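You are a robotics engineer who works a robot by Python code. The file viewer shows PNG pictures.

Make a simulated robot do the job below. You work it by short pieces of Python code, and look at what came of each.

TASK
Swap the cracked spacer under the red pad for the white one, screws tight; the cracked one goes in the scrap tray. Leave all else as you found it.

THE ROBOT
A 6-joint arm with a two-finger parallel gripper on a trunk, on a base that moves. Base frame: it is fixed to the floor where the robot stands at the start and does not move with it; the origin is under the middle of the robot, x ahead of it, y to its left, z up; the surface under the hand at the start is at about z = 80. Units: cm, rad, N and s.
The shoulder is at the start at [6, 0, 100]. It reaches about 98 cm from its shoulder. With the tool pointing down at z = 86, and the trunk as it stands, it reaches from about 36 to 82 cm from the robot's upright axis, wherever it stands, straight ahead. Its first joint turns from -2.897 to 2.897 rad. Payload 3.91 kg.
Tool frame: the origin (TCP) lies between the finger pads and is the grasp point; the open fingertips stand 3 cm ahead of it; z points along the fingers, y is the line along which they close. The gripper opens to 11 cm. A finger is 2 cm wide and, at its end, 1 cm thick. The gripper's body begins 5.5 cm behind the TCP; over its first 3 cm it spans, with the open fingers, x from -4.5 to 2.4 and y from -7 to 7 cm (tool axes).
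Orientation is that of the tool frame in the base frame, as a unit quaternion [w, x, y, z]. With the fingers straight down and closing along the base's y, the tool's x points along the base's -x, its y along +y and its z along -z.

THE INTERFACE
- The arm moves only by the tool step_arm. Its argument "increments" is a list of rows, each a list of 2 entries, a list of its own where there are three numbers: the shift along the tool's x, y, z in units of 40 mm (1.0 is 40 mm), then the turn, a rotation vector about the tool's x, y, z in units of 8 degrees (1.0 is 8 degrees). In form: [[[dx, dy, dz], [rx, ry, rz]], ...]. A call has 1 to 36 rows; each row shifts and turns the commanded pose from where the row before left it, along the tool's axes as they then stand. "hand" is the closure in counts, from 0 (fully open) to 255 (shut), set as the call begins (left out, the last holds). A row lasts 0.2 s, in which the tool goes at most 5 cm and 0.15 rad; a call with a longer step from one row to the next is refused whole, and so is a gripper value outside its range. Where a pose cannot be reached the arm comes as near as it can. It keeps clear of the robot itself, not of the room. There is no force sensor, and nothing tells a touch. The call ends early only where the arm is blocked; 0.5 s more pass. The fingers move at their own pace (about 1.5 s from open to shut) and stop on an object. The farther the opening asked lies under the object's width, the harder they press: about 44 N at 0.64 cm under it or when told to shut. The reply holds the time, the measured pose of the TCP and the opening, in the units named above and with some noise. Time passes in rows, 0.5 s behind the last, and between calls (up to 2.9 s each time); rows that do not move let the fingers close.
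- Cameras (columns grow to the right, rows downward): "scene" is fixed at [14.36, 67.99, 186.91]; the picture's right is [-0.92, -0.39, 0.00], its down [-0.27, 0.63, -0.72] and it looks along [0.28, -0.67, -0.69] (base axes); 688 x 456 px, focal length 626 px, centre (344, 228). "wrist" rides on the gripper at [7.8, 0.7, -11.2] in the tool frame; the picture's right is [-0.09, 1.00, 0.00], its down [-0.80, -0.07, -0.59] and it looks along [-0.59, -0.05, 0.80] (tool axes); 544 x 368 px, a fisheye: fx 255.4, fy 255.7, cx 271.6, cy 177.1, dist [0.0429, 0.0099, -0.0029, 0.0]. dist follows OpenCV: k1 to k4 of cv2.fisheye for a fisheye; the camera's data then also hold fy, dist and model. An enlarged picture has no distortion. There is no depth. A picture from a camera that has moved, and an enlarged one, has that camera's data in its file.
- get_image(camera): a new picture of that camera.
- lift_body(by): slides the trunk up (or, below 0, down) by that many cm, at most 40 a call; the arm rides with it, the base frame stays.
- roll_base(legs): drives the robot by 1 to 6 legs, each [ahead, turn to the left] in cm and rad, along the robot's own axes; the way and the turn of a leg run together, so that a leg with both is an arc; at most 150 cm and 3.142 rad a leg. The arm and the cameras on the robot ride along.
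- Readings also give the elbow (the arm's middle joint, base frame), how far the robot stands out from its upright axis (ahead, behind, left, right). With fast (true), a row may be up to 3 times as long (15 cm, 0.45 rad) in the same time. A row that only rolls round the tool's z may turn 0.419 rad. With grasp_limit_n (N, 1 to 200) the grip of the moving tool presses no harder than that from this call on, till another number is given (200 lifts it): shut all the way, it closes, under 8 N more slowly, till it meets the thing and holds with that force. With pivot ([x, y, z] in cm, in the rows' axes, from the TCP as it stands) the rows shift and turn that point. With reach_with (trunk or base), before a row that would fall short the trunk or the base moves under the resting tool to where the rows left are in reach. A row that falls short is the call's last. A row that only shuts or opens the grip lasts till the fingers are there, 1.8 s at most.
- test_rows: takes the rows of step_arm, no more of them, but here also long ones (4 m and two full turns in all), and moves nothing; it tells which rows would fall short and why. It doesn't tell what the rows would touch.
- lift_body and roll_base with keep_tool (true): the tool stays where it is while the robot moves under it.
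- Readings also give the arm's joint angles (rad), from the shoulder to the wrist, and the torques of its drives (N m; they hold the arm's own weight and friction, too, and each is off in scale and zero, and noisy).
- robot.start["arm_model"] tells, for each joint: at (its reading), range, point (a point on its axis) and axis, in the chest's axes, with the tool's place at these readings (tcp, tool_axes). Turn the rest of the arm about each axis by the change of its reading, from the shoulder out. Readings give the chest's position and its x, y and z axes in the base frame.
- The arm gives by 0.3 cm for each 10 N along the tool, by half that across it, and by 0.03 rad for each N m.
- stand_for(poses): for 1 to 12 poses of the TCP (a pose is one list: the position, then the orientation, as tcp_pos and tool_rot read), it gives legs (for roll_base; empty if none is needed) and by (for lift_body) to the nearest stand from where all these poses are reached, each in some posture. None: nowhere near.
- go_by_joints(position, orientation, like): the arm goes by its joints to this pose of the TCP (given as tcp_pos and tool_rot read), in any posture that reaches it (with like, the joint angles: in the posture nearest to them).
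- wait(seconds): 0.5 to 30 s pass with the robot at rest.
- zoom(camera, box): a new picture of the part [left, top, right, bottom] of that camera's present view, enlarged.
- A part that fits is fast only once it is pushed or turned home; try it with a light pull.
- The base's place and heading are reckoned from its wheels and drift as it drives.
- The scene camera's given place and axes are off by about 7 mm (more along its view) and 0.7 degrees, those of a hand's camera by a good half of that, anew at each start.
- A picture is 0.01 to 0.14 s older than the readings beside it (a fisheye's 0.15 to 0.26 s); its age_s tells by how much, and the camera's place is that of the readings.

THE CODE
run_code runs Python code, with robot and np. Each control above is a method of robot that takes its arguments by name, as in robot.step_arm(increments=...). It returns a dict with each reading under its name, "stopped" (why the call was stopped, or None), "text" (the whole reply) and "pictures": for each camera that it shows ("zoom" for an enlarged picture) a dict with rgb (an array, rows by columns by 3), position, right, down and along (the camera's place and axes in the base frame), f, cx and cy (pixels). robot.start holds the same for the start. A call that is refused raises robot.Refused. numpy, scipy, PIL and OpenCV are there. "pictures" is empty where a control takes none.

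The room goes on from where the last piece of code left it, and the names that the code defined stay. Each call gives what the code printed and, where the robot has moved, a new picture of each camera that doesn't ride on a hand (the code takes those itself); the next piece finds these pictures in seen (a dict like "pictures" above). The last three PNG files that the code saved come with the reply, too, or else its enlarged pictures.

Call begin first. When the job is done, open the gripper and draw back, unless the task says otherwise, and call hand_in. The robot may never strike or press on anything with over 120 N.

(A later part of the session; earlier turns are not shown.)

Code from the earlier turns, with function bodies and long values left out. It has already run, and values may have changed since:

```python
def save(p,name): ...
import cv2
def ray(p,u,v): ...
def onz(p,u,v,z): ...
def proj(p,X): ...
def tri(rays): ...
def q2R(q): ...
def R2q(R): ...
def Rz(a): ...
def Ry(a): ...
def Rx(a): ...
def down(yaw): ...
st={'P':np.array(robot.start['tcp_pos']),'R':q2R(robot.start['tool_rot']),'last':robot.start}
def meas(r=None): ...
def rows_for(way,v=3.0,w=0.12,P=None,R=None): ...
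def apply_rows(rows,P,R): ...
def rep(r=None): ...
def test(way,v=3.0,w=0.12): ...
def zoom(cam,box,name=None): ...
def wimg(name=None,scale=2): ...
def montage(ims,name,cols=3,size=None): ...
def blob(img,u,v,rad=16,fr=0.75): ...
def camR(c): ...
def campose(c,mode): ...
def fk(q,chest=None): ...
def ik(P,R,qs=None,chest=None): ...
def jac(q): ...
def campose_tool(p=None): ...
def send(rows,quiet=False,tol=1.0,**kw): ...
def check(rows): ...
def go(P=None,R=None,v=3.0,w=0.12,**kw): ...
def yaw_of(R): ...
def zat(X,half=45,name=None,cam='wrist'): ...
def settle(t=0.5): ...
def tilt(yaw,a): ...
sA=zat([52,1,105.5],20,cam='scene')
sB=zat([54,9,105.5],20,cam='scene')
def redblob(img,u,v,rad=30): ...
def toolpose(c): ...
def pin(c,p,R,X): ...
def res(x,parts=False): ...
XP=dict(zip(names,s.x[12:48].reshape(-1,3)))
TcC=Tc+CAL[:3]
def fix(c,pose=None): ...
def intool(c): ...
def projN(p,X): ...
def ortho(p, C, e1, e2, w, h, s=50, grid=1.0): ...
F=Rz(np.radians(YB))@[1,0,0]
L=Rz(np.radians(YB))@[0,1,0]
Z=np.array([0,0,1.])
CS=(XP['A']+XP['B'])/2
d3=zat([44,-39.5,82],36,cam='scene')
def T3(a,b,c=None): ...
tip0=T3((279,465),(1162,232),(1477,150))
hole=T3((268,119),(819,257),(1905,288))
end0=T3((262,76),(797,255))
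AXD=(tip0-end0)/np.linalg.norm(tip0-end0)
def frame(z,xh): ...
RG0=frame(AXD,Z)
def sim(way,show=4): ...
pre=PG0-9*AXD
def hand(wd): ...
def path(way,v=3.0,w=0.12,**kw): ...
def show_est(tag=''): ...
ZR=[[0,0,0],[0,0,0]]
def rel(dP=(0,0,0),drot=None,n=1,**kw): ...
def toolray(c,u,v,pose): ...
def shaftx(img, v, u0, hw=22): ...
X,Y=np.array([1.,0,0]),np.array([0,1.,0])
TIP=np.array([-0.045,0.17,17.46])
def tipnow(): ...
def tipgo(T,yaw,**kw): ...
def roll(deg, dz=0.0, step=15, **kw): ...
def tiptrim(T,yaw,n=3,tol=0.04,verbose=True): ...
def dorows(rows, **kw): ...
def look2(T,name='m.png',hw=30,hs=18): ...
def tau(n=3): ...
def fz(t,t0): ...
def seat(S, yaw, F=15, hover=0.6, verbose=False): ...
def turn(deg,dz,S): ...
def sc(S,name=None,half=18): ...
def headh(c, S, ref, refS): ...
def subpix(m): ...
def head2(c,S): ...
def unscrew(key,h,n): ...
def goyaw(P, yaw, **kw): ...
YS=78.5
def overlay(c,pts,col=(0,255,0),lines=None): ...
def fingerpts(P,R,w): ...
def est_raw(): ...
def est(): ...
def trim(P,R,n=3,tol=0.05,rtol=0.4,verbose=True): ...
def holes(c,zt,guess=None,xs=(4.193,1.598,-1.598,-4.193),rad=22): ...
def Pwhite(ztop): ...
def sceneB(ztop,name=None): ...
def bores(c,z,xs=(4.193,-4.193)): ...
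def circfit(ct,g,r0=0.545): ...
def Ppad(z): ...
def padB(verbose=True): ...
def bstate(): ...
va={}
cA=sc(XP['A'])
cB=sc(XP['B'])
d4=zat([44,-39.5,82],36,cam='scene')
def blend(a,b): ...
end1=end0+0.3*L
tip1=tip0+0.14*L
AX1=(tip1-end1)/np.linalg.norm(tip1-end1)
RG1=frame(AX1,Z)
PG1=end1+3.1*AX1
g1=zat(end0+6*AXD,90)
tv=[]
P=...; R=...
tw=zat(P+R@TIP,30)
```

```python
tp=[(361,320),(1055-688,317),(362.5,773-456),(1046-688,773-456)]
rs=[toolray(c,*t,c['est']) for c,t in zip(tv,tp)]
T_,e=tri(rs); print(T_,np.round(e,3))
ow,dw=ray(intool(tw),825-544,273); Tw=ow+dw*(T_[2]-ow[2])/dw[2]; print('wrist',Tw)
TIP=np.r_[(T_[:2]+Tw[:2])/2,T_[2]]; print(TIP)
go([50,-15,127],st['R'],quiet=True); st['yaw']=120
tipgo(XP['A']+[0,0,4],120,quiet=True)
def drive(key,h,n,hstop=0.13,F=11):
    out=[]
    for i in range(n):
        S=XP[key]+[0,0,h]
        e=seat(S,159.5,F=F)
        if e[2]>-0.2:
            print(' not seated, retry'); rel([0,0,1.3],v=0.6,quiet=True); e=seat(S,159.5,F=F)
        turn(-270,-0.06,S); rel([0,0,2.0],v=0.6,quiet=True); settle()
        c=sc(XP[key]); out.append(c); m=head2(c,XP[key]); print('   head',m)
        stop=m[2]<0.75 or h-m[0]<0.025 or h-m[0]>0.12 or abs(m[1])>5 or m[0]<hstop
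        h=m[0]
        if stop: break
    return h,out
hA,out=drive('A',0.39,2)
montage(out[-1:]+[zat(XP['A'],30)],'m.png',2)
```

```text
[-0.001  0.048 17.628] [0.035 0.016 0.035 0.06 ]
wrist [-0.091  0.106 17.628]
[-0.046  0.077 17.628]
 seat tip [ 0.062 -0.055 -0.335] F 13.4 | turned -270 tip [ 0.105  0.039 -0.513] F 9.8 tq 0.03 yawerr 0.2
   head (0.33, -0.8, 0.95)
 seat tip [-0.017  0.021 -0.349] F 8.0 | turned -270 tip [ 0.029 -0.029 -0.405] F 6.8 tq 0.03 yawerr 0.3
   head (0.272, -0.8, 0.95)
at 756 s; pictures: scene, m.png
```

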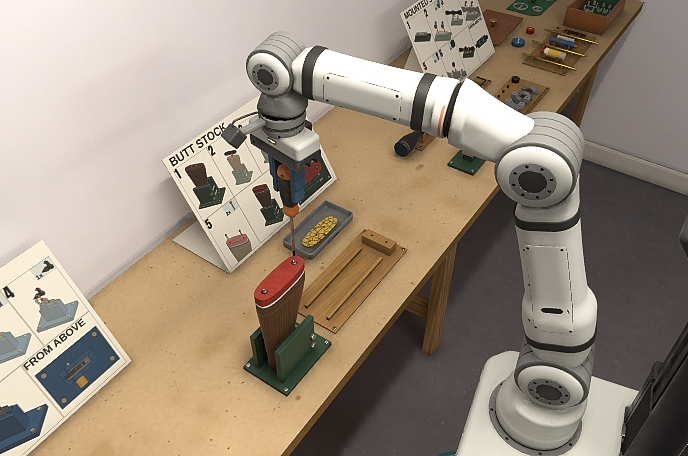

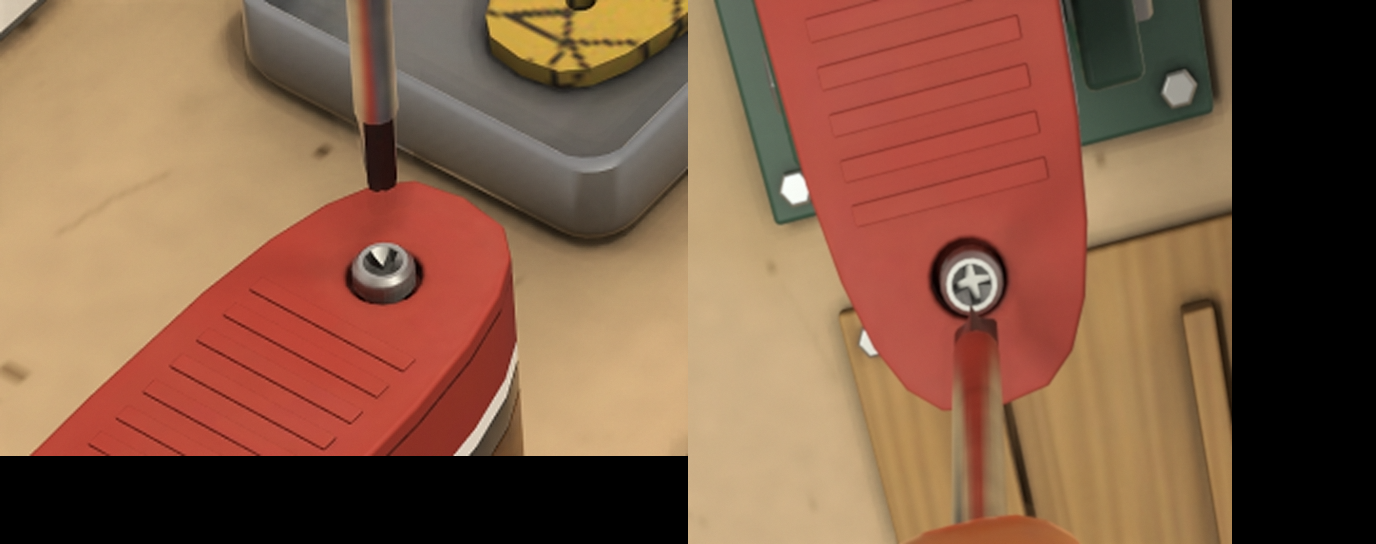

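```python
hA,outA=drive('A',hA,3,hstop=0.11)
rel([0,0,1.5],quiet=True)
tipgo(XP['B']+[0,0,2.8],-110.5,v=2,quiet=True)
hB,outB=drive('B',0.405,5,hstop=0.12)
montage([outA[-1],outB[-1]],'m.png',2)
```

```text
seat tip [ 0.057 -0.003 -0.365] F 5.4 | turned -270 tip [ 0.    -0.017 -0.47 ] F 5.0 tq 0.03 yawerr -0.1
   head (0.209, -1.2, 0.94)
 seat tip [ 0.014 -0.003 -0.367] F 7.9 | turned -270 tip [ 0.085 -0.028 -0.415] F 5.1 tq 0.04 yawerr 0.1
   head (0.149, -1.3, 0.95)
 seat tip [ 0.036 -0.105 -0.352] F 10.6 | turned -270 tip [ 0.051 -0.106 -0.418] F 7.6 tq 0.04 yawerr 0.2
   head (0.089, -0.9, 0.95)
 seat tip [ 0.026 -0.034 -0.366] F 10.8 | turned -270 tip [ 0.087  0.005 -0.488] F 8.0 tq 0.08 yawerr 0.2
   head (0.35, -0.9, 0.89)
 seat tip [ 0.043 -0.023 -0.391] F 7.5 | turned -270 tip [ 0.136  0.023 -0.428] F 5.1 tq 0.05 yawerr -0.0
   head (0.296, -0.9, 0.88)
 seat tip [-0.012 -0.076 -0.369] F 9.3 | turned -270 tip [ 0.065 -0.008 -0.461] F 4.7 tq 0.07 yawerr 0.2
   head (0.224, -1.1, 0.88)
 seat tip [ 0.028 -0.047 -0.319] F 10.2 | turned -270 tip [ 0.089  0.033 -0.448] F 7.0 tq 0.03 yawerr 0.2
   head (0.169, -1.2, 0.89)
 seat tip [ 0.06  -0.102 -0.429] F 6.6 | turned -270 tip [ 0.104 -0.037 -0.442] F 5.2 tq 0.06 yawerr 0.1
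   head (0.111, -1.3, 0.87)
at 883 s; pictures: scene, m.png
```

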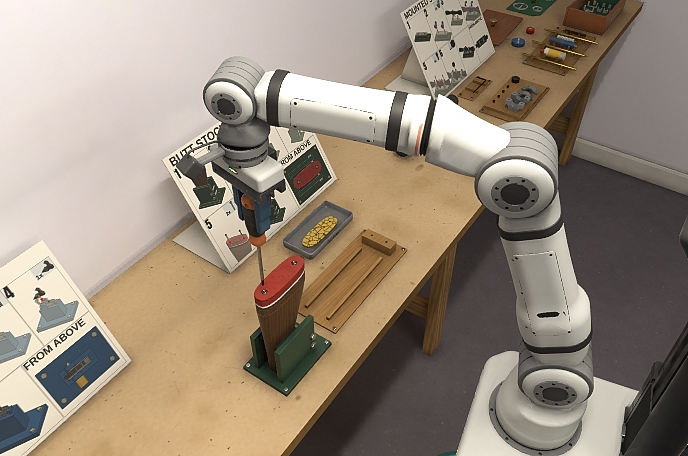

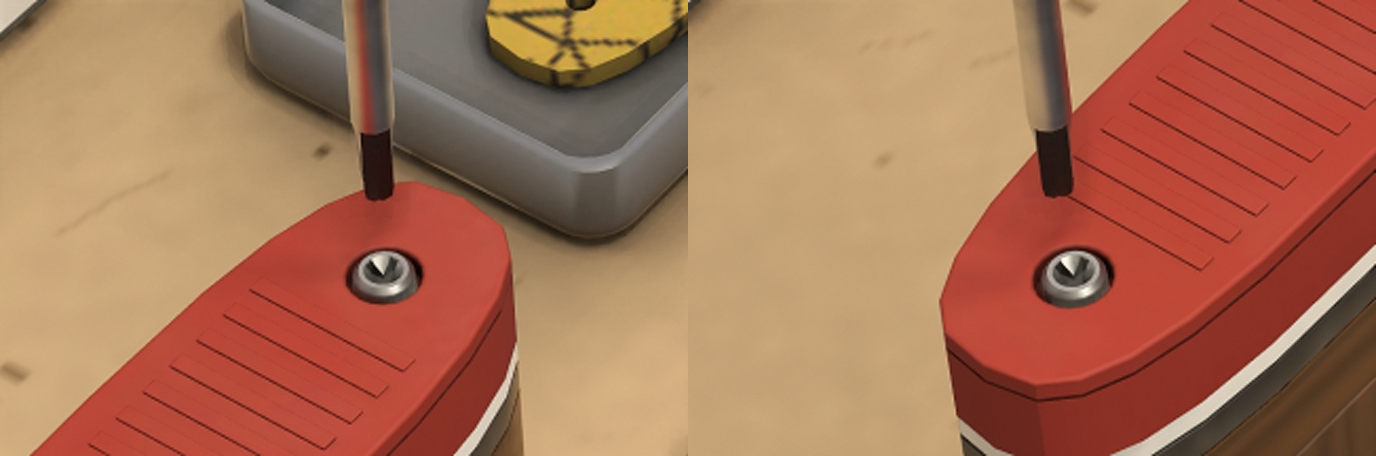

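```python
def fine(S,step,total,lim,n=2):
    done=0; hist=[]
    while done<total-1e-6 and st['yaw']-step>=-160:
        dorows(roll(-step,dz=-0.08*step/360),quiet=True); st['yaw']-=step; done+=step
        t=tau(n); T,R=tipnow(); ye=(yaw_of(R)-st['yaw']+180)%360-180
        hist.append(t[6]); print(f"[{st['yaw']:.0f} tq {t[6]:.2f} F {fz(t,st['t0']):.0f} z {T[2]-S[2]:.2f} ye {ye:.1f} w {st['last']['width']}]",end=' ')
        if t[6]>lim: print('TORQUE'); return True
    print(); return False
S=XP['B']+[0,0,hB]
seat(S,159.5,F=20); print(st['t0'][6])
hit=fine(S,15,270,0.115)
if not hit:
    rel([0,0,2.2],v=0.6,quiet=True); settle(); c=sc(XP['B']); m=head2(c,XP['B']); print(m); hB=m[0]
    S=XP['B']+[0,0,hB]; seat(S,159.5,F=20); print()
    hit=fine(S,10,270,0.115)
a,b=look2(XP['B'])
```

```text
seat tip [ 0.034  0.057 -0.439] F 21.90.045
[144 tq 0.04 F 18 z -0.52 ye 0.6 w 3.25] [130 tq 0.04 F 21 z -0.38 ye 0.3 w 3.25] [114 tq 0.06 F 18 z -0.40 ye 0.1 w 3.25] [100 tq 0.04 F 19 z -0.42 ye 0.2 w 3.25] [84 tq 0.02 F 21 z -0.50 ye 0.2 w 3.25] [70 tq 0.01 F 19 z -0.42 ye 0.3 w 3.25] [54 tq 0.06 F 18 z -0.31 ye 0.2 w 3.25] [40 tq 0.05 F 19 z -0.42 ye 0.1 w 3.25] [24 tq 0.02 F 19 z -0.51 ye 0.2 w 3.25] [10 tq 0.01 F 19 z -0.50 ye 0.3 w 3.25] [-6 tq 0.06 F 19 z -0.44 ye 0.4 w 3.25] [-20 tq 0.04 F 19 z -0.46 ye 0.1 w 3.25] [-36 tq 0.02 F 22 z -0.44 ye 0.2 w 3.25] [-50 tq 0.04 F 20 z -0.39 ye 0.3 w 3.25] [-66 tq 0.04 F 19 z -0.51 ye 0.5 w 3.25] [-80 tq 0.07 F 20 z -0.53 ye 0.2 w 3.25] [-96 tq 0.07 F 20 z -0.55 ye 0.3 w 3.25] [-110 tq 0.04 F 20 z -0.52 ye 0.5 w 3.25] 
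(0.048, -1.1, 0.87)
 seat tip [ 0.023 -0.044 -0.499] F 19.0
[150 tq 0.06 F 18 z -0.54 ye 0.5 w 3.25] [140 tq 0.07 F 19 z -0.48 ye 0.2 w 3.25] [130 tq 0.04 F 19 z -0.43 ye 0.2 w 3.25] [120 tq 0.04 F 18 z -0.40 ye 0.3 w 3.25] [110 tq 0.05 F 19 z -0.44 ye 0.4 w 3.25] [100 tq 0.03 F 19 z -0.42 ye 0.1 w 3.25] [90 tq 0.04 F 18 z -0.48 ye 0.2 w 3.25] [80 tq 0.06 F 18 z -0.44 ye 0.4 w 3.25] [70 tq 0.05 F 18 z -0.46 ye 0.2 w 3.25] [60 tq 0.02 F 19 z -0.47 ye 0.4 w 3.25] [50 tq 0.07 F 18 z -0.41 ye 0.3 w 3.25] [40 tq 0.10 F 18 z -0.41 ye 0.4 w 3.25] [30 tq 0.07 F 18 z -0.47 ye 0.3 w 3.25] [20 tq 0.07 F 18 z -0.43 ye 0.5 w 3.25] [10 tq 0.09 F 18 z -0.45 ye 0.2 w 3.25] [-0 tq 0.06 F 16 z -0.46 ye 0.4 w 3.25] [-10 tq 0.03 F 16 z -0.46 ye 0.3 w 3.25] [-20 tq 0.06 F 16 z -0.44 ye 0.3 w 3.25] [-30 tq 0.09 F 16 z -0.46 ye 0.1 w 3.25] [-40 tq 0.11 F 16 z -0.46 ye 0.5 w 3.25] [-50 tq 0.11 F 16 z -0.42 ye 0.4 w 3.25] [-60 tq 0.11 F 17 z -0.47 ye 0.4 w 3.25] [-70 tq 0.07 F 16 z -0.45 ye 0.3 w 3.25] [-80 tq 0.09 F 16 z -0.46 ye 0.2 w 3.25] [-90 tq 0.13 F 14 z -0.49 ye 0.3 w 3.25] TORQUE
at 976 s; pictures: scene, m.png
```

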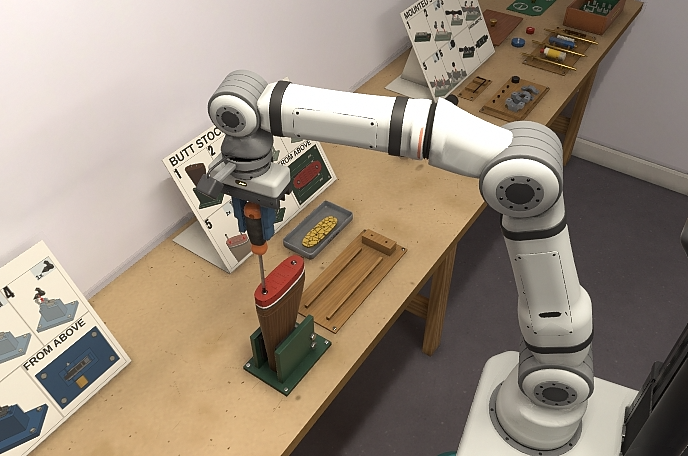

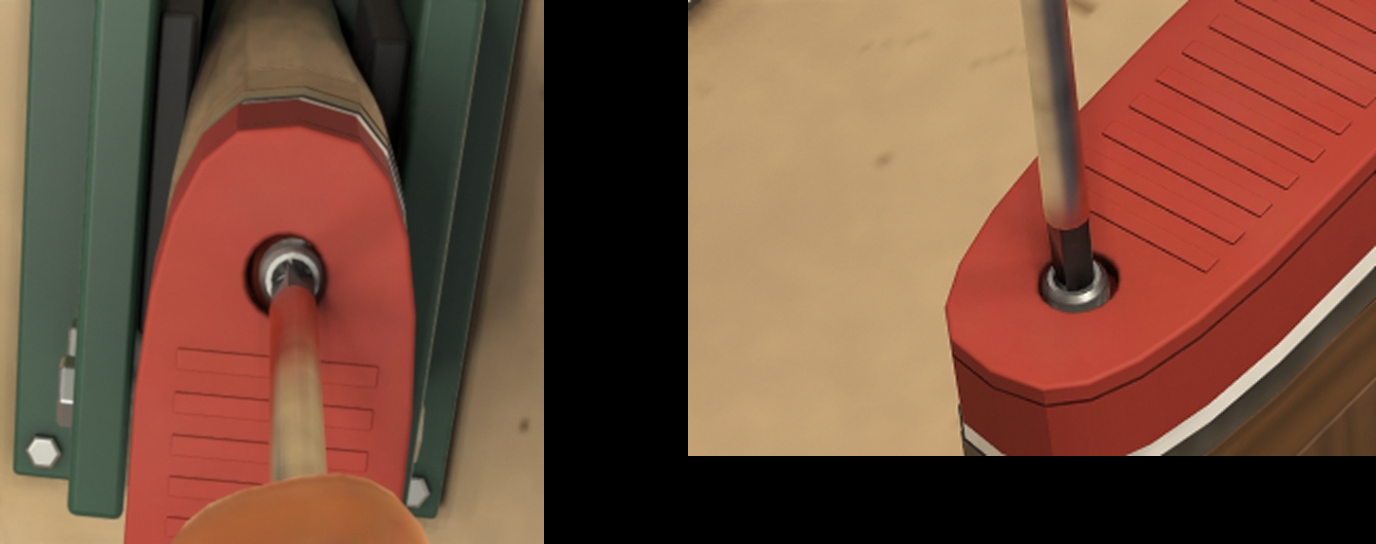

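```python
rel([0,0,-0.2],quiet=True)
hit=fine(S,5,65,0.25,n=3)
a,b=look2(XP['B'])
```

```text
[-96 tq 0.13 F 22 z -0.50 ye 0.5 w 3.25] [-100 tq 0.11 F 22 z -0.46 ye 0.3 w 3.25] [-106 tq 0.12 F 22 z -0.48 ye 0.4 w 3.25] [-110 tq 0.12 F 21 z -0.53 ye 0.2 w 3.25] [-116 tq 0.10 F 24 z -0.55 ye 0.5 w 3.25] [-120 tq 0.13 F 24 z -0.54 ye 0.4 w 3.25] [-126 tq 0.14 F 21 z -0.53 ye 0.2 w 3.25] [-130 tq 0.13 F 20 z -0.51 ye 0.2 w 3.25] [-136 tq 0.16 F 20 z -0.47 ye 0.6 w 3.25] [-140 tq 0.16 F 21 z -0.45 ye 0.6 w 3.25] [-146 tq 0.14 F 19 z -0.42 ye 0.6 w 3.25] [-150 tq 0.17 F 21 z -0.44 ye 0.5 w 3.25] [-156 tq 0.18 F 22 z -0.44 ye 0.4 w 3.25]
at 1005 s; pictures: scene, m.png
```

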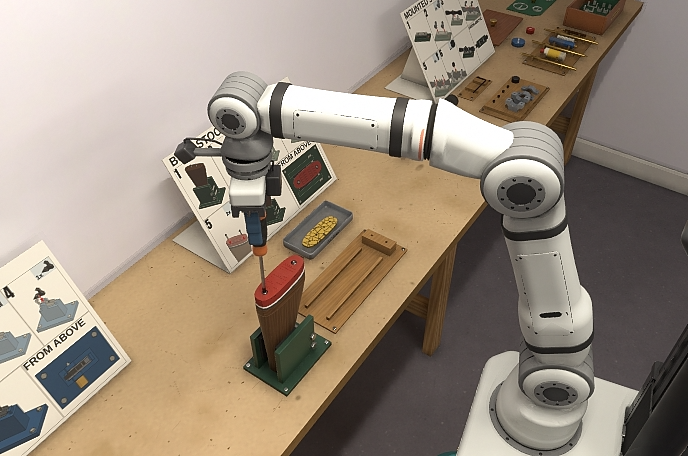

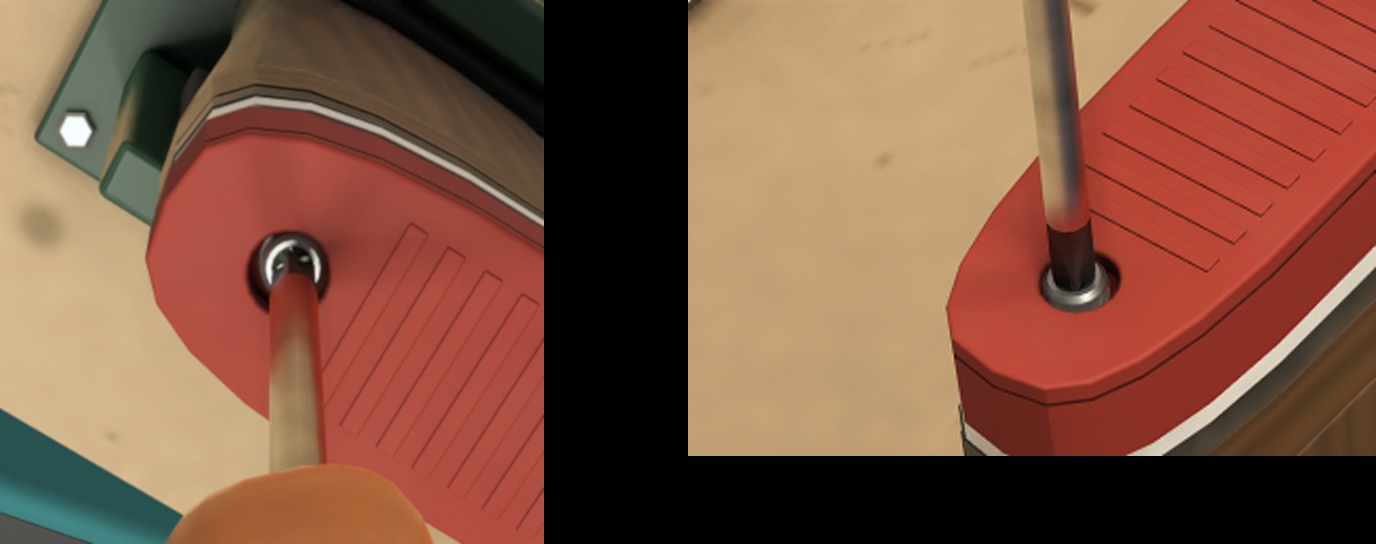

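```python
for dg in [3,3,3,3,4,4]:
    dorows(roll(dg),quiet=True); st['yaw']+=dg; t=tau(4); print(st['yaw'],t[6].round(3),fz(t,st['t0']).round(1))
hit=fine(S,5,20,0.3,n=4)
rel([0,0,2.4],v=0.6,quiet=True); settle(); print('idle',tau(8)[6]); c=sc(XP['B']); print(head2(c,XP['B'])); a=zat(XP['B'],30); cA2=sc(XP['A'])
montage([c,cA2,blend(cB,c),blend(cA,cA2)],'m.png',2); save({'rgb':ortho(fix(a),XP['B'],X,Y,1.6,1.6,280,0.8)},'o.png')
```

```text
-152.5 0.04 21.4
-149.5 0.028 21.9
-146.5 0.055 21.2
-143.5 0.082 21.1
-139.5 0.042 20.9
-135.5 0.02 21.4
[-140 tq 0.07 F 21 z -0.43 ye 0.3 w 3.25] [-146 tq 0.07 F 21 z -0.46 ye 0.4 w 3.25] [-150 tq 0.07 F 18 z -0.45 ye 0.5 w 3.25] [-156 tq 0.13 F 19 z -0.46 ye 0.4 w 3.25] 
idle 0.03875
(-0.303, -20.5, 0.38)
at 1037 s; pictures: scene, m.png, o.png
```

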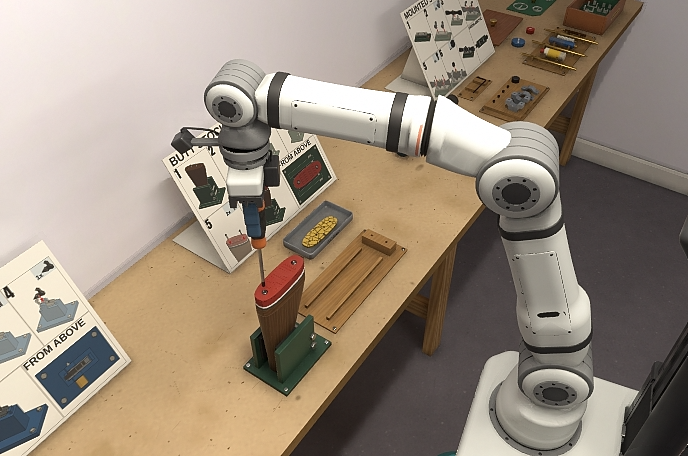

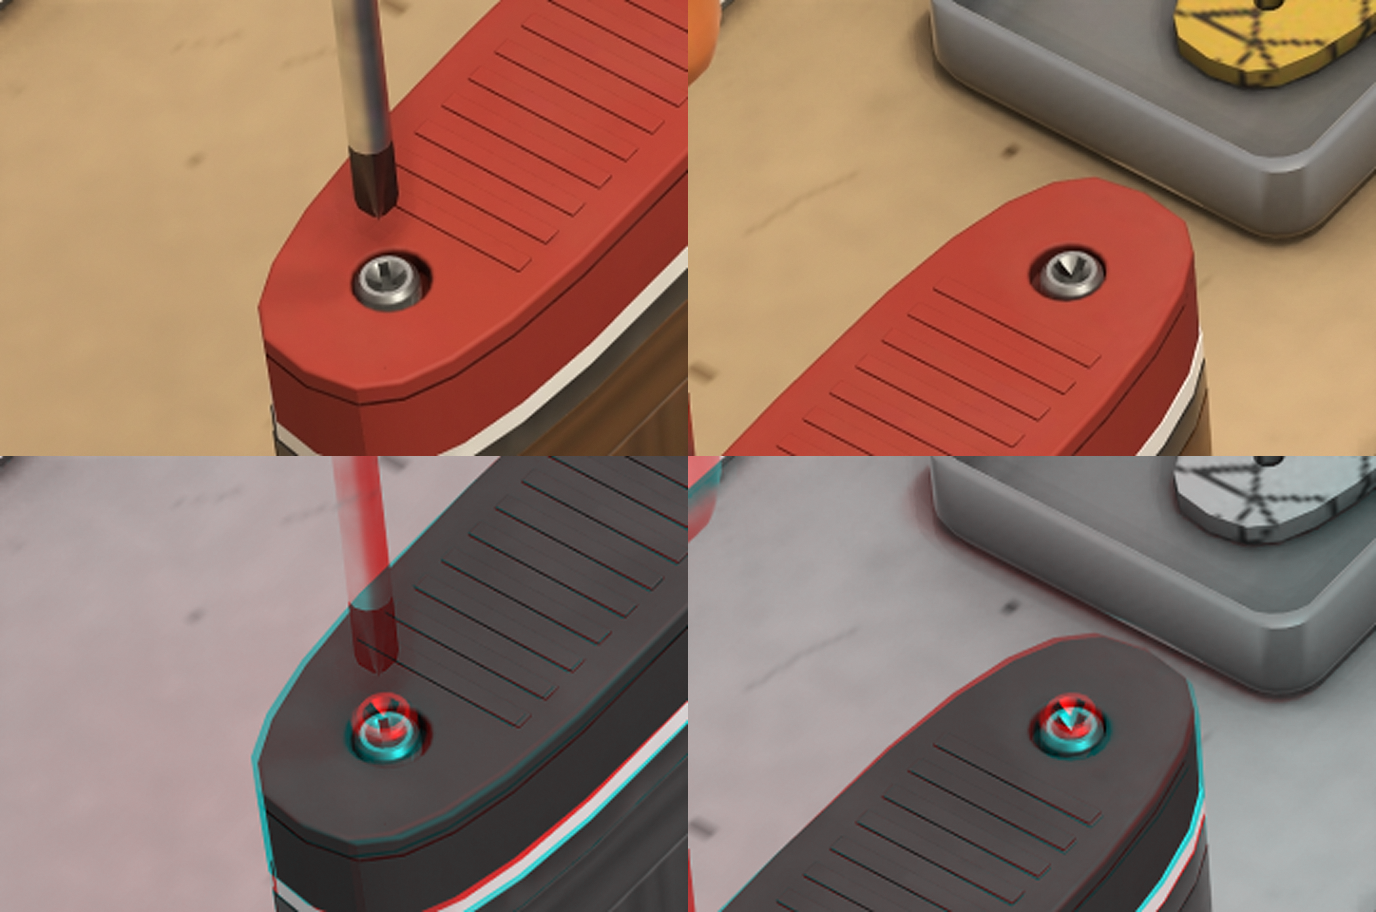

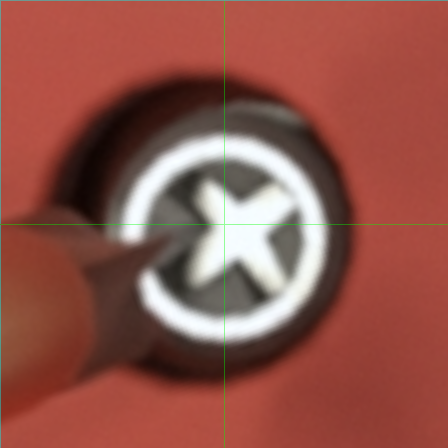

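```python
rel([0,0,1.2],quiet=True)
dorows(roll(159.5-st['yaw'],step=22),quiet=True); st['yaw']=159.5
tipgo(XP['A']+[0,0,2.5],159.5,v=2,quiet=True); settle()
hw=zat(st['P']+st['R']@[0,0,0],90)
S=XP['A']+[0,0,hA]
seat(S,159.5,F=20); print(st['t0'][6])
hit=fine(S,30,270,0.13)
rel([0,0,2.2],v=0.6,quiet=True); settle(); c1=sc(XP['A']); m=head2(c1,XP['A']); print(m); 
montage([hw,c1,blend(cA,c1),blend(cB,sc(XP['B']))],'m.png',2)
```

```text
seat tip [ 0.044  0.01  -0.393] F 15.90.01
[130 tq 0.06 F 13 z -0.28 ye 0.3 w 3.25] [100 tq -0.01 F 13 z -0.29 ye 0.2 w 3.22] [70 tq 0.04 F 13 z -0.28 ye 0.5 w 3.22] [40 tq 0.04 F 16 z -0.32 ye 0.5 w 3.22] [10 tq 0.06 F 15 z -0.32 ye 0.3 w 3.22] [-20 tq 0.04 F 13 z -0.35 ye 0.4 w 3.22] [-50 tq 0.02 F 13 z -0.32 ye 0.3 w 3.22] [-80 tq 0.06 F 13 z -0.34 ye 0.5 w 3.22] [-110 tq 0.05 F 13 z -0.39 ye 0.3 w 3.22] 
(0.032, -0.4, 0.94)
at 1067 s; pictures: scene, m.png
```

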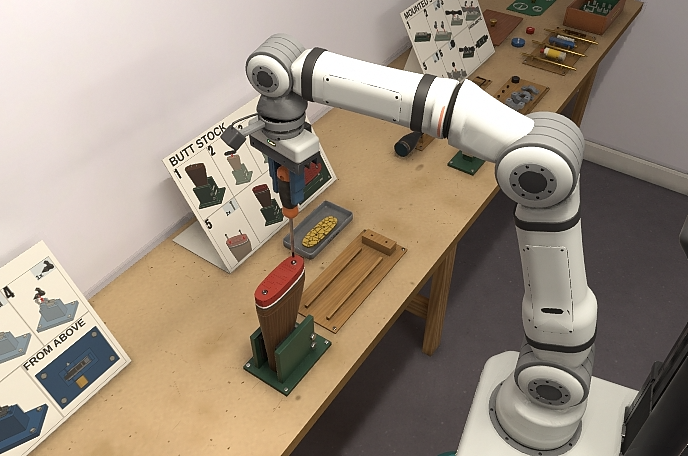

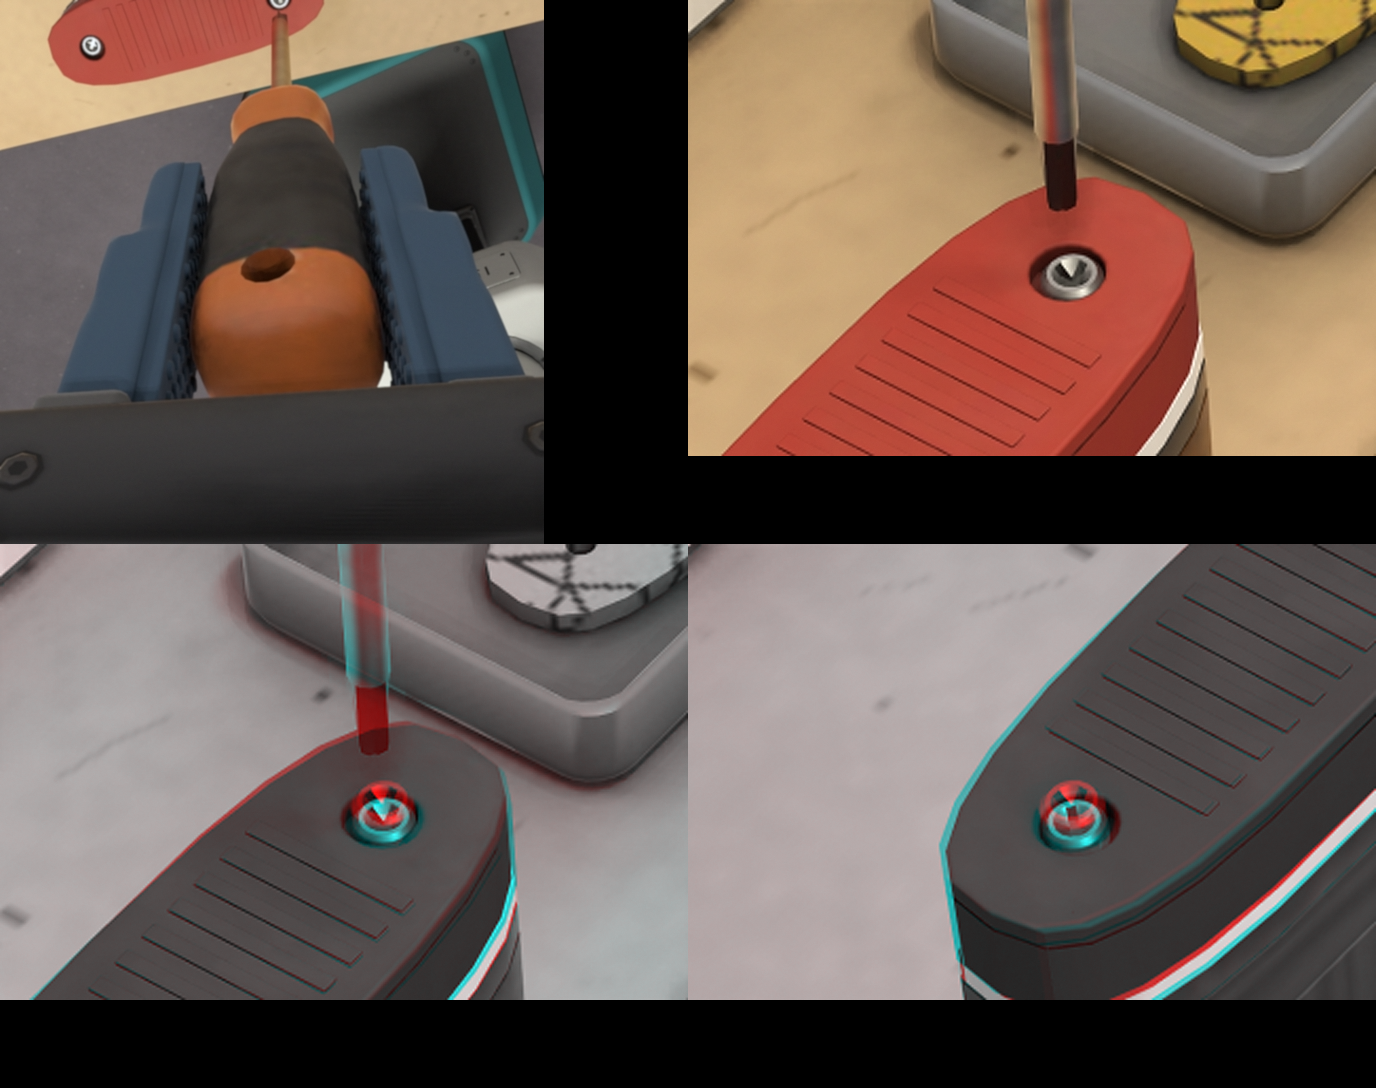

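```python
hA=m[0]; S=XP['A']+[0,0,hA]
seat(S,159.5,F=24); print(st['t0'][6])
hit=fine(S,10,315,0.2)
a,b=look2(XP['A'],None); montage([a,b,blend(cA,b),blend(cB,sc(XP['B']))],'m.png',2)
```

```text
seat tip [ 0.005 -0.065 -0.332] F 21.80.04
[150 tq 0.06 F 21 z -0.36 ye 0.6 w 3.22] [140 tq 0.04 F 21 z -0.42 ye 0.3 w 3.22] [130 tq 0.03 F 20 z -0.37 ye 0.5 w 3.22] [120 tq 0.04 F 21 z -0.35 ye 0.3 w 3.22] [110 tq 0.03 F 21 z -0.34 ye 0.4 w 3.22] [100 tq 0.06 F 20 z -0.32 ye 0.4 w 3.22] [90 tq 0.03 F 21 z -0.36 ye 0.1 w 3.22] [80 tq 0.04 F 21 z -0.34 ye 0.3 w 3.22] [70 tq 0.04 F 21 z -0.32 ye 0.5 w 3.22] [60 tq 0.01 F 18 z -0.31 ye 0.3 w 3.22] [50 tq 0.04 F 21 z -0.34 ye 0.5 w 3.22] [40 tq 0.07 F 22 z -0.29 ye 0.2 w 3.22] [30 tq 0.06 F 21 z -0.31 ye 0.5 w 3.22] [20 tq 0.07 F 22 z -0.35 ye 0.3 w 3.22] [10 tq 0.04 F 22 z -0.41 ye 0.5 w 3.22] [-0 tq 0.03 F 19 z -0.37 ye 0.4 w 3.22] [-10 tq 0.07 F 19 z -0.41 ye 0.4 w 3.22] [-20 tq 0.07 F 19 z -0.39 ye 0.3 w 3.22] [-30 tq 0.03 F 19 z -0.38 ye 0.2 w 3.22] [-40 tq 0.07 F 20 z -0.36 ye 0.5 w 3.22] [-50 tq 0.07 F 22 z -0.31 ye 0.4 w 3.22] [-60 tq 0.09 F 22 z -0.34 ye 0.3 w 3.22] [-70 tq 0.12 F 22 z -0.32 ye 0.4 w 3.22] [-80 tq 0.10 F 22 z -0.35 ye 0.5 w 3.22] [-90 tq 0.12 F 25 z -0.39 ye 0.3 w 3.22] [-100 tq 0.14 F 22 z -0.42 ye 0.3 w 3.22] [-110 tq 0.15 F 22 z -0.36 ye 0.4 w 3.22] [-120 tq 0.15 F 22 z -0.35 ye 0.3 w 3.22] [-130 tq 0.11 F 21 z -0.36 ye 0.6 w 3.22] [-140 tq 0.23 F 21 z -0.35 ye 0.6 w 3.22] TORQUE
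at 1126 s; pictures: scene, m.png
```

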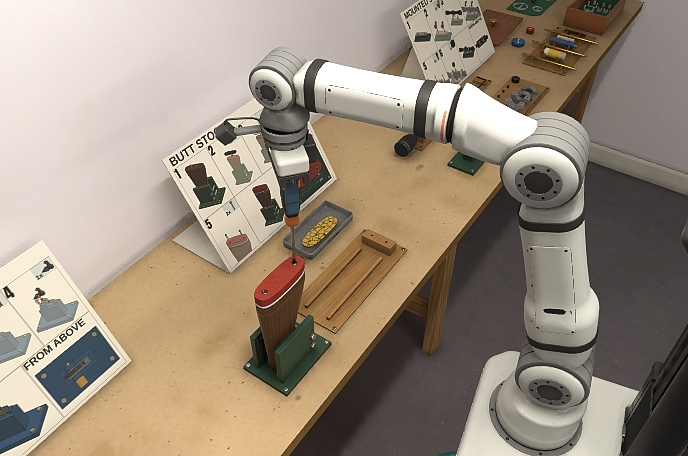

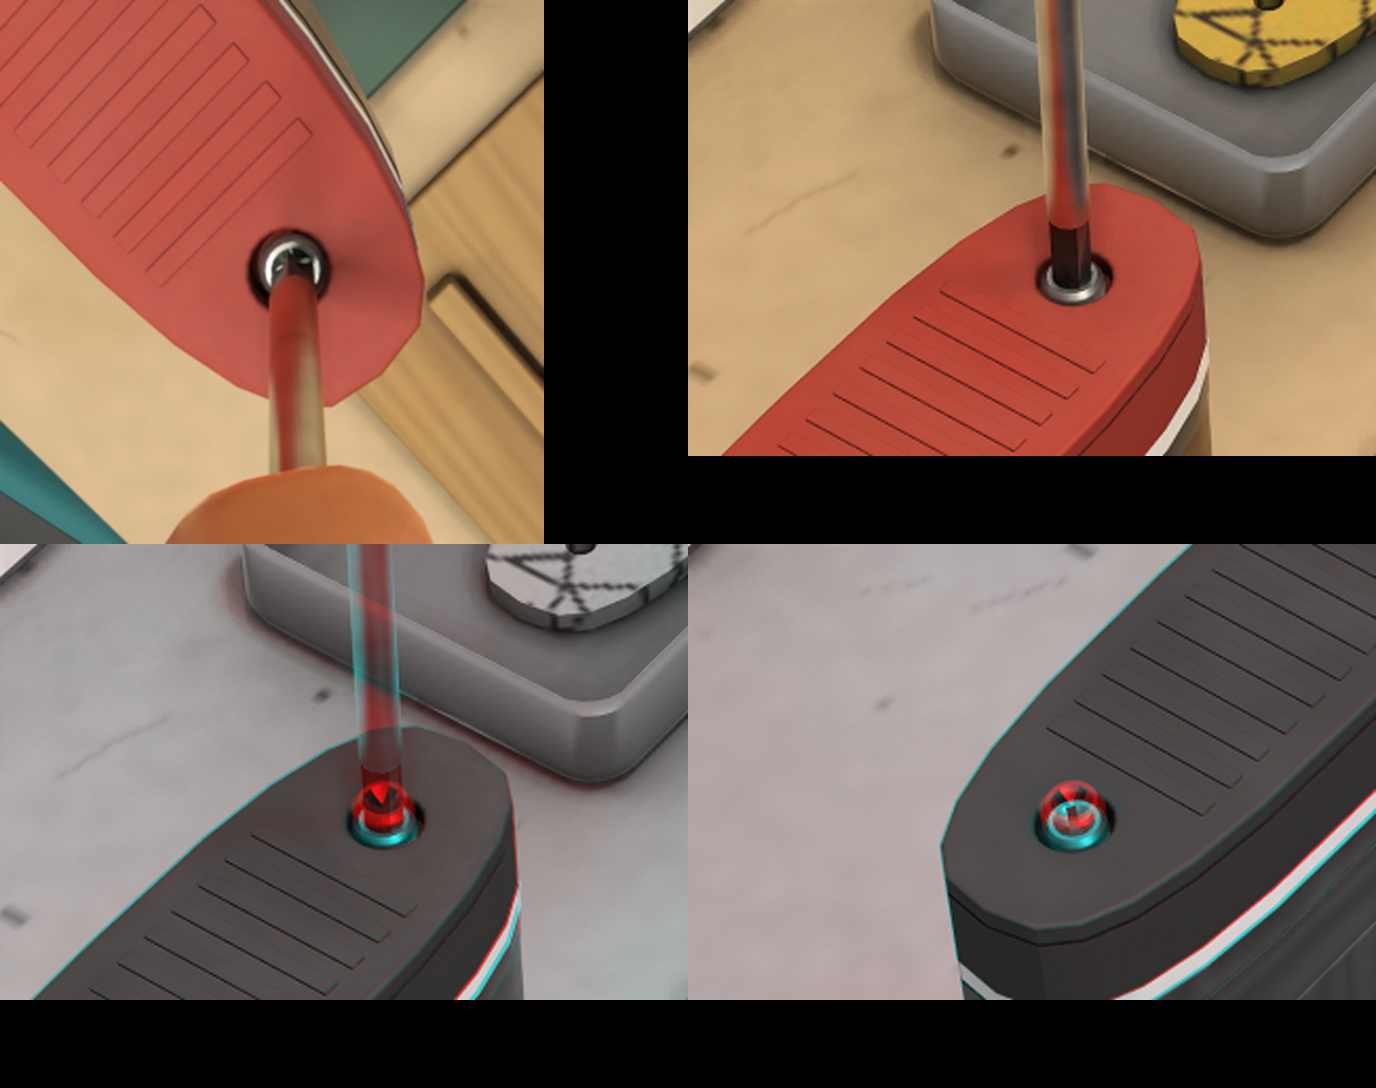

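```python
print(tau(4)[6])
hit=fine(S,4,16,0.45,n=3)
hw2=zat(st['P'],90)
a,b=look2(XP['A'],None); montage([a,b,hw,hw2],'m.png',2)
```

```text
0.095
[-144 tq 0.19 F 21 z -0.36 ye 0.5 w 3.22] [-148 tq 0.18 F 18 z -0.30 ye 0.8 w 3.22] [-152 tq 0.15 F 18 z -0.39 ye 0.4 w 3.22] [-156 tq 0.19 F 18 z -0.41 ye 0.7 w 3.22]
at 1137 s; pictures: scene, m.png
```

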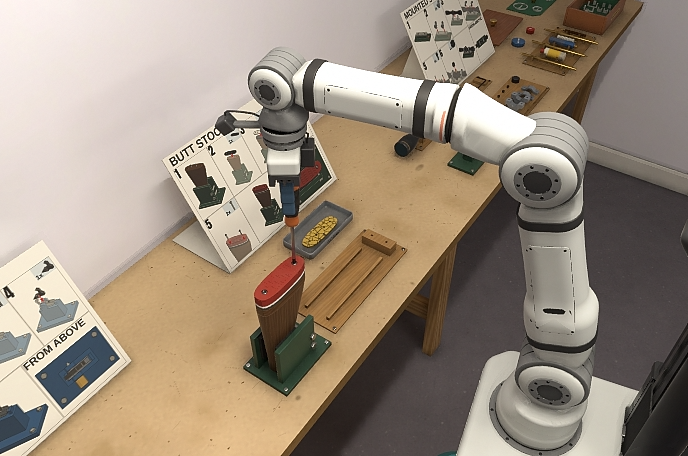

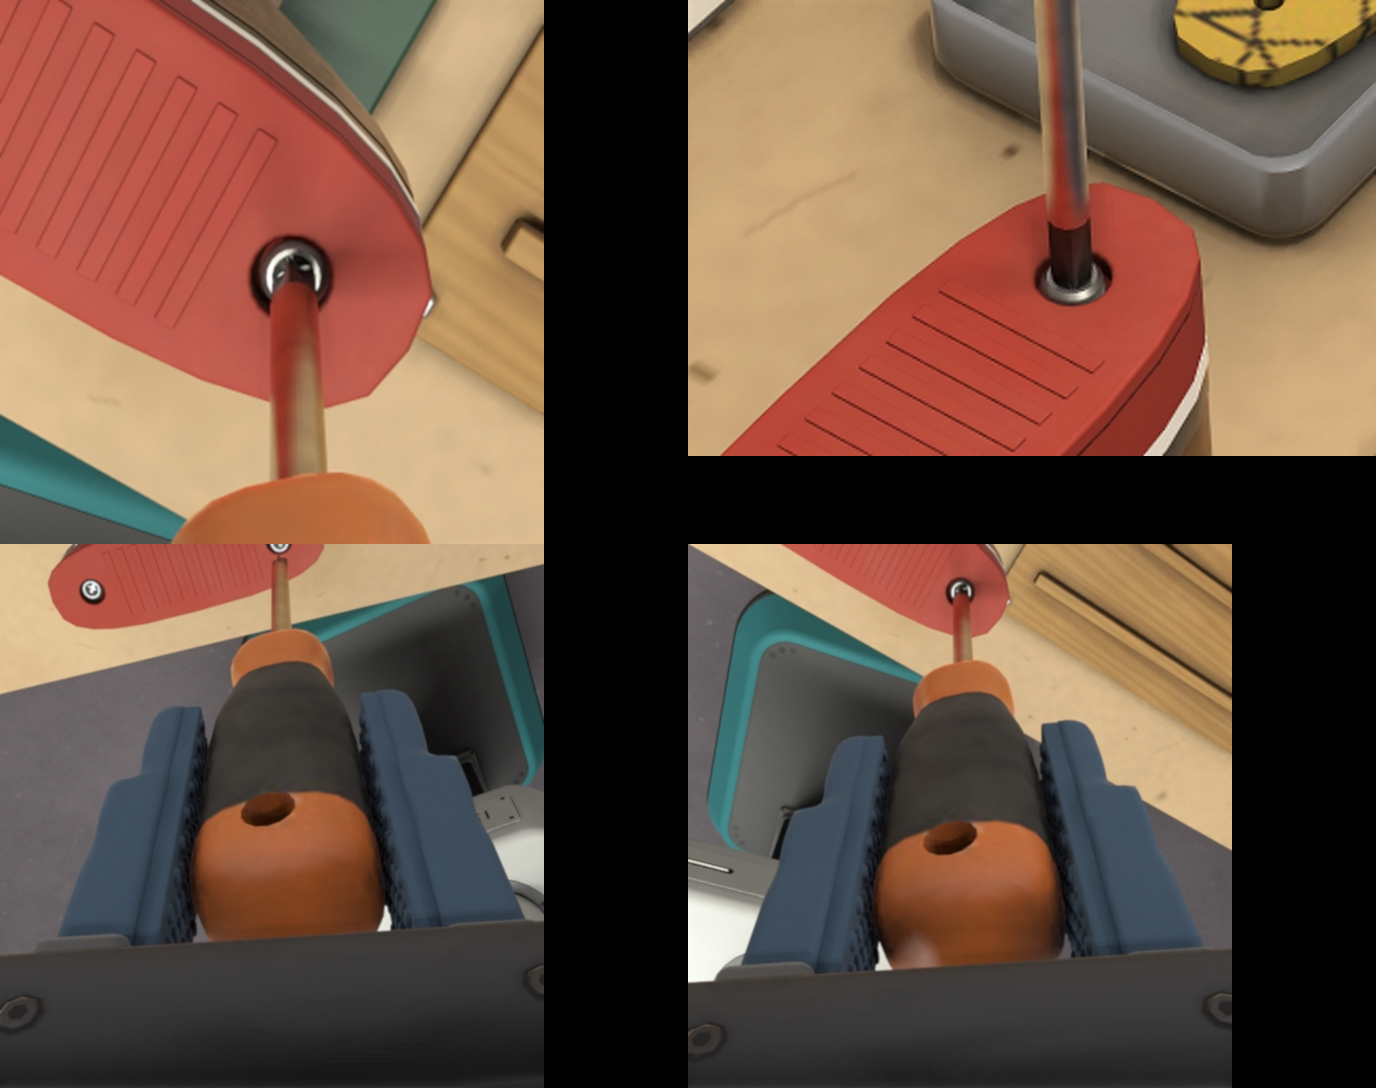

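```python
yA=st['yaw']
rel([0,0,2.4],v=0.6,quiet=True); settle(); aA=zat(XP['A'],30)
rel([0,0,2.5],quiet=True); settle()
nB=zat([54,9,105.5],20,cam='scene'); nA=zat([52,1,105.5],20,cam='scene')
def sideo(c,Lc): return ortho(fix(c),CS-2.0*F+Lc*L-1.5*Z,-L,Z,2,4,150,0)
i0,i1=sideo(sB,1.0),sideo(nB,1.0)
montage([blend(sA,nA),blend(sB,nB),np.hstack([i0,i1]),ortho(fix(aA),XP['A'],X,Y,1.6,1.6,280,0.8)],'m.png',2)
for im in (i0,i1):
    p=im[:,120:260].astype(float).mean(1); g=np.abs(np.gradient(cv2.GaussianBlur(p,(1,7),0),axis=0)).sum(1)
    from scipy.signal import find_peaks
    pk,_=find_peaks(g,height=2,distance=8); print(np.round(CS[2]-1.5+(299.5-pk)/150,3),g[pk].round(1))
```

```text
[104.641 104.494 104.208 104.134 102.761 102.708 102.628 102.348 102.274 102.188 101.674 101.614] [ 3.3  8.7 13.2 12.6  8.7  4.7  8.1  4.1 26.4  4.2  3.5  3.8]
[104.601 104.461 104.168 104.094 102.781 102.701 102.628 102.354 102.274 102.181 101.681 101.621] [ 2.8  7.8 12.7 12.4  3.8 47.1  4.4  5.3 45.   3.8  3.1  4.8]
at 1140 s; pictures: scene, m.png
```

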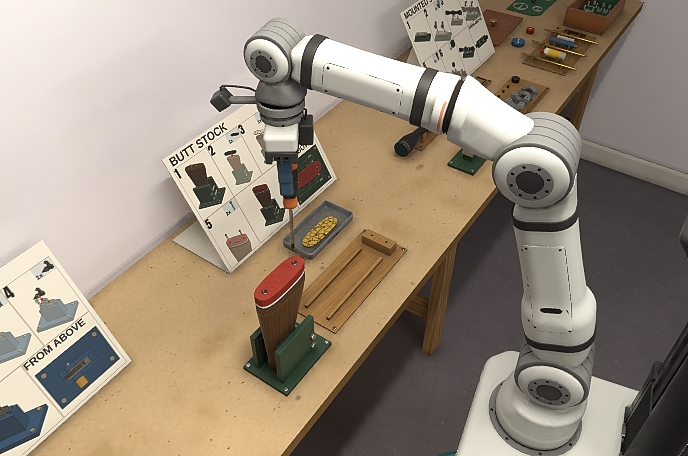

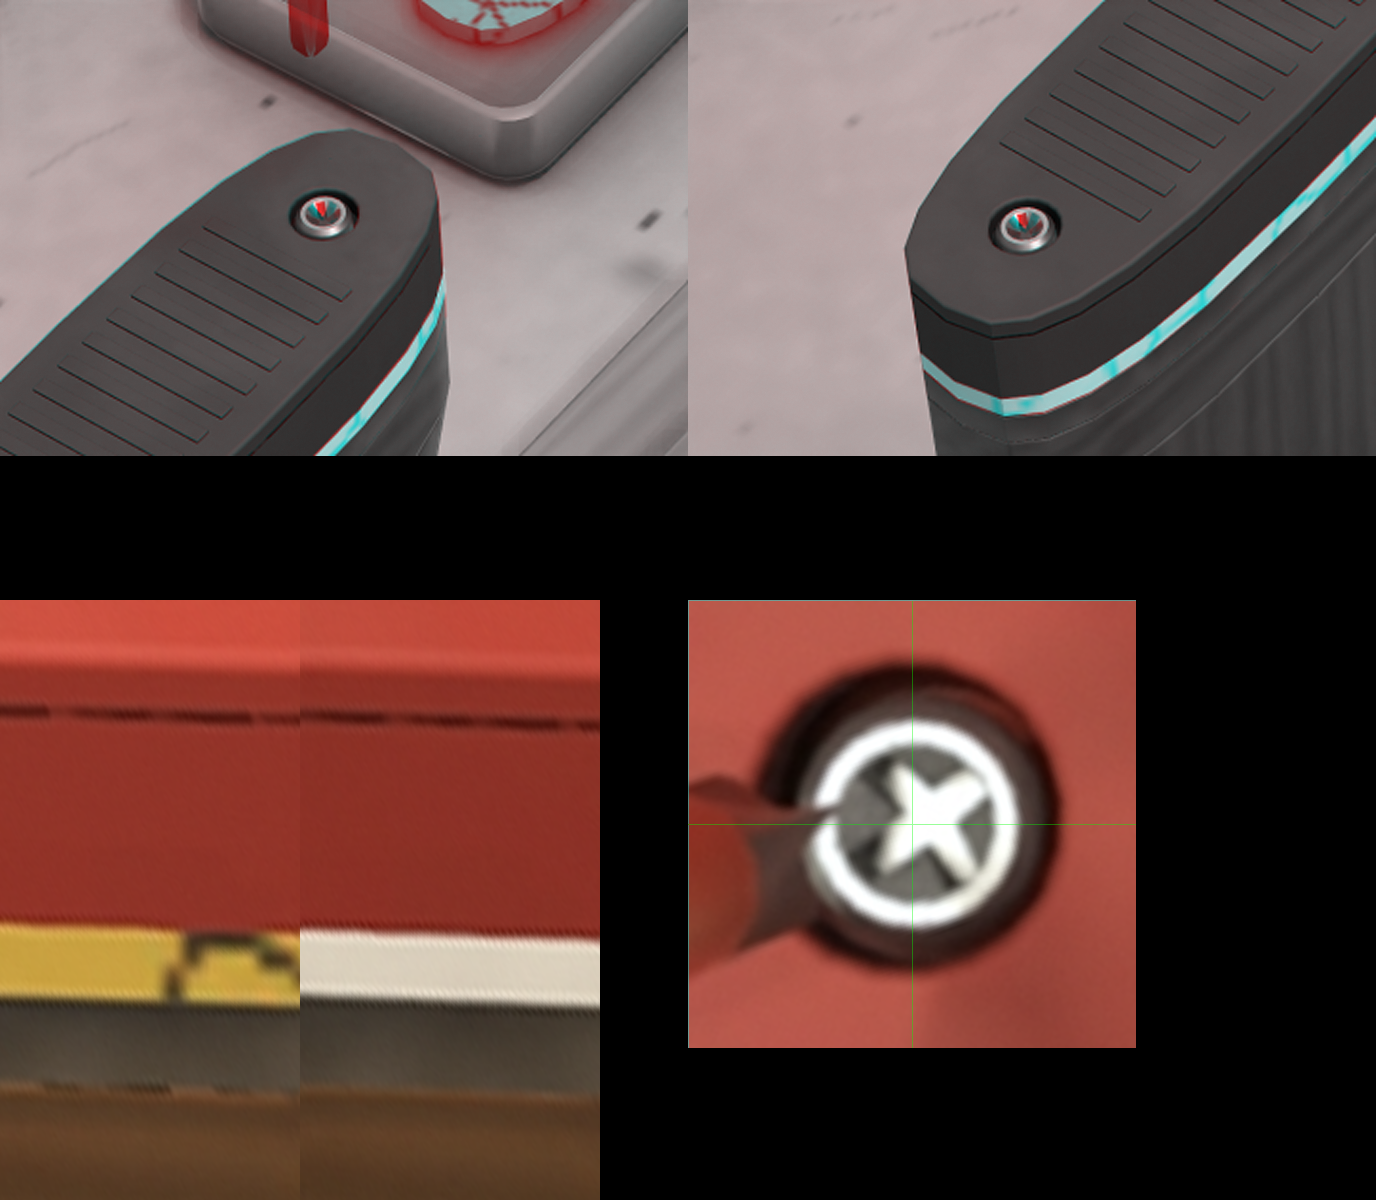

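```python
def fine2(S,step,total,lim):
    done=0
    while done<total-1e-6 and st['yaw']-step>=-160:
        r=dorows(roll(-step,dz=-0.08*step/360),quiet=True); st['yaw']-=step; done+=step
        ti=r['joint torques'][6]; t=tau(1); T,R=tipnow(); ye=(yaw_of(R)-st['yaw']+180)%360-180
        print(f"[{st['yaw']:.0f} tq {ti:.2f}/{t[6]:.2f} F {fz(t,st['t0']):.0f} z {T[2]-S[2]:.2f} ye {ye:.1f} w {st['last']['width']}]")
        if max(ti,t[6])>lim or T[2]-S[2]>-0.15: print('STOP'); return True
    return False
S=XP['A']+[0,0,-0.03]
dorows(roll(270,step=22),quiet=True); st['yaw']+=270
e=seat(S,st['yaw'],F=25); print()
if e[2]<-0.22: hit=fine2(S,8,96,0.4)
a,b=look2(XP['A'],None); montage([a,b],'m.png',2)
```

```text
STOPPED t: 1150.9
tcp_pos: [53.57, -0.16, 121.99]
tool_rot: [-0.003, 0.838, -0.546, 0.004]
width: 3.22
joint angles: [0.005, 0.173, 0.0, 1.403, 0.0, 1.555, -1.99]
joint torques: [0.48, -2.75, 0.1, 0.61, 0.06, 0.19, -0.01]
elbow: [16.62, 0.16, 138.7]
joints allow a turn about the tool's z of: [4.887, -0.873]
trunk travel left (down, up): [-42.5, 18.5]
robot x, y, heading: [0.15, -0.09, 0.0]
stands out: [59.7, 26.0, 26.3, 26.3]
chest position: [-0.14, -0.03, 99.95]
chest axes: [[1.0, 0.0001, 0.0015], [-0.0001, 1.0, 0.0], [-0.0015, 0.0, 1.0]]
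t 1150.9 P [ 53.57  -0.16 121.99] err [-0.065 -0.075  1.101] rerr [ 0.036 -0.572  0.327] w 3.22 
   q [0.005, 0.173, 0.0, 1.403, 0.0, 1.555, -1.99] tau [0.48, -2.75, 0.1, 0.61, 0.06, 0.19, -0.01] 
Traceback (most recent call last):
  File "code72", line 12, in <module>
    e=seat(S,st['yaw'],F=25); print()
  File "code28", line 10, in seat
    rel([0,0,-hover-0.33],v=0.4,quiet=True); rel([0,0,-F*0.033],v=0.3,quiet=True); t=tau(1); T,R=tipnow()
                                             ~~~^^^^^^^^^^^^^^^^^^^^^^^^^^^^^^^^^
  File "code19", line 12, in rel
    rows,_,_=rows_for([(st['P']+np.array(dP,float),R)],kw.pop('v',3.0),kw.pop('w',0.12)); return send(rows,**kw)
                                                                                                 ~~~~^^^^^^^^^^^
  File "code10", line 37, in send
    print('STOPPED',r['text']); rep(r); st['P'],st['R']=P,R; raise RuntimeError('stopped')
                                                             ^^^^^^^^^^^^^^^^^^^^^^^^^^^^^
RuntimeError: stopped
at 1151 s; pictures: scene
```

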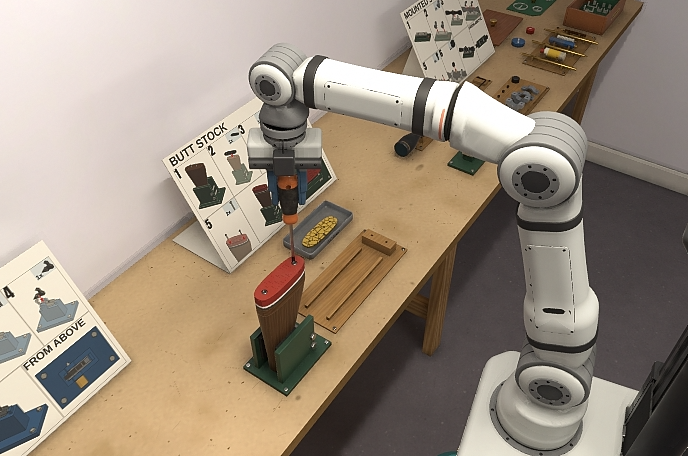

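```python
a,b=look2(XP['A'],None)
rel([0,0,2.6],v=0.6,quiet=True,tol=2); settle(); P,R=est(); st['P']=P; st['R']=down(st['yaw']); print(P+R@TIP-XP['A'],yaw_of(R),st['yaw'])
a2,b2_=look2(XP['A'],None)
montage([a,b,a2,b2_],'m.png',2)
```

```text
[-0.008 -0.177  1.389] 113.69710960287098 113.5
at 1153 s; pictures: scene, m.png
```

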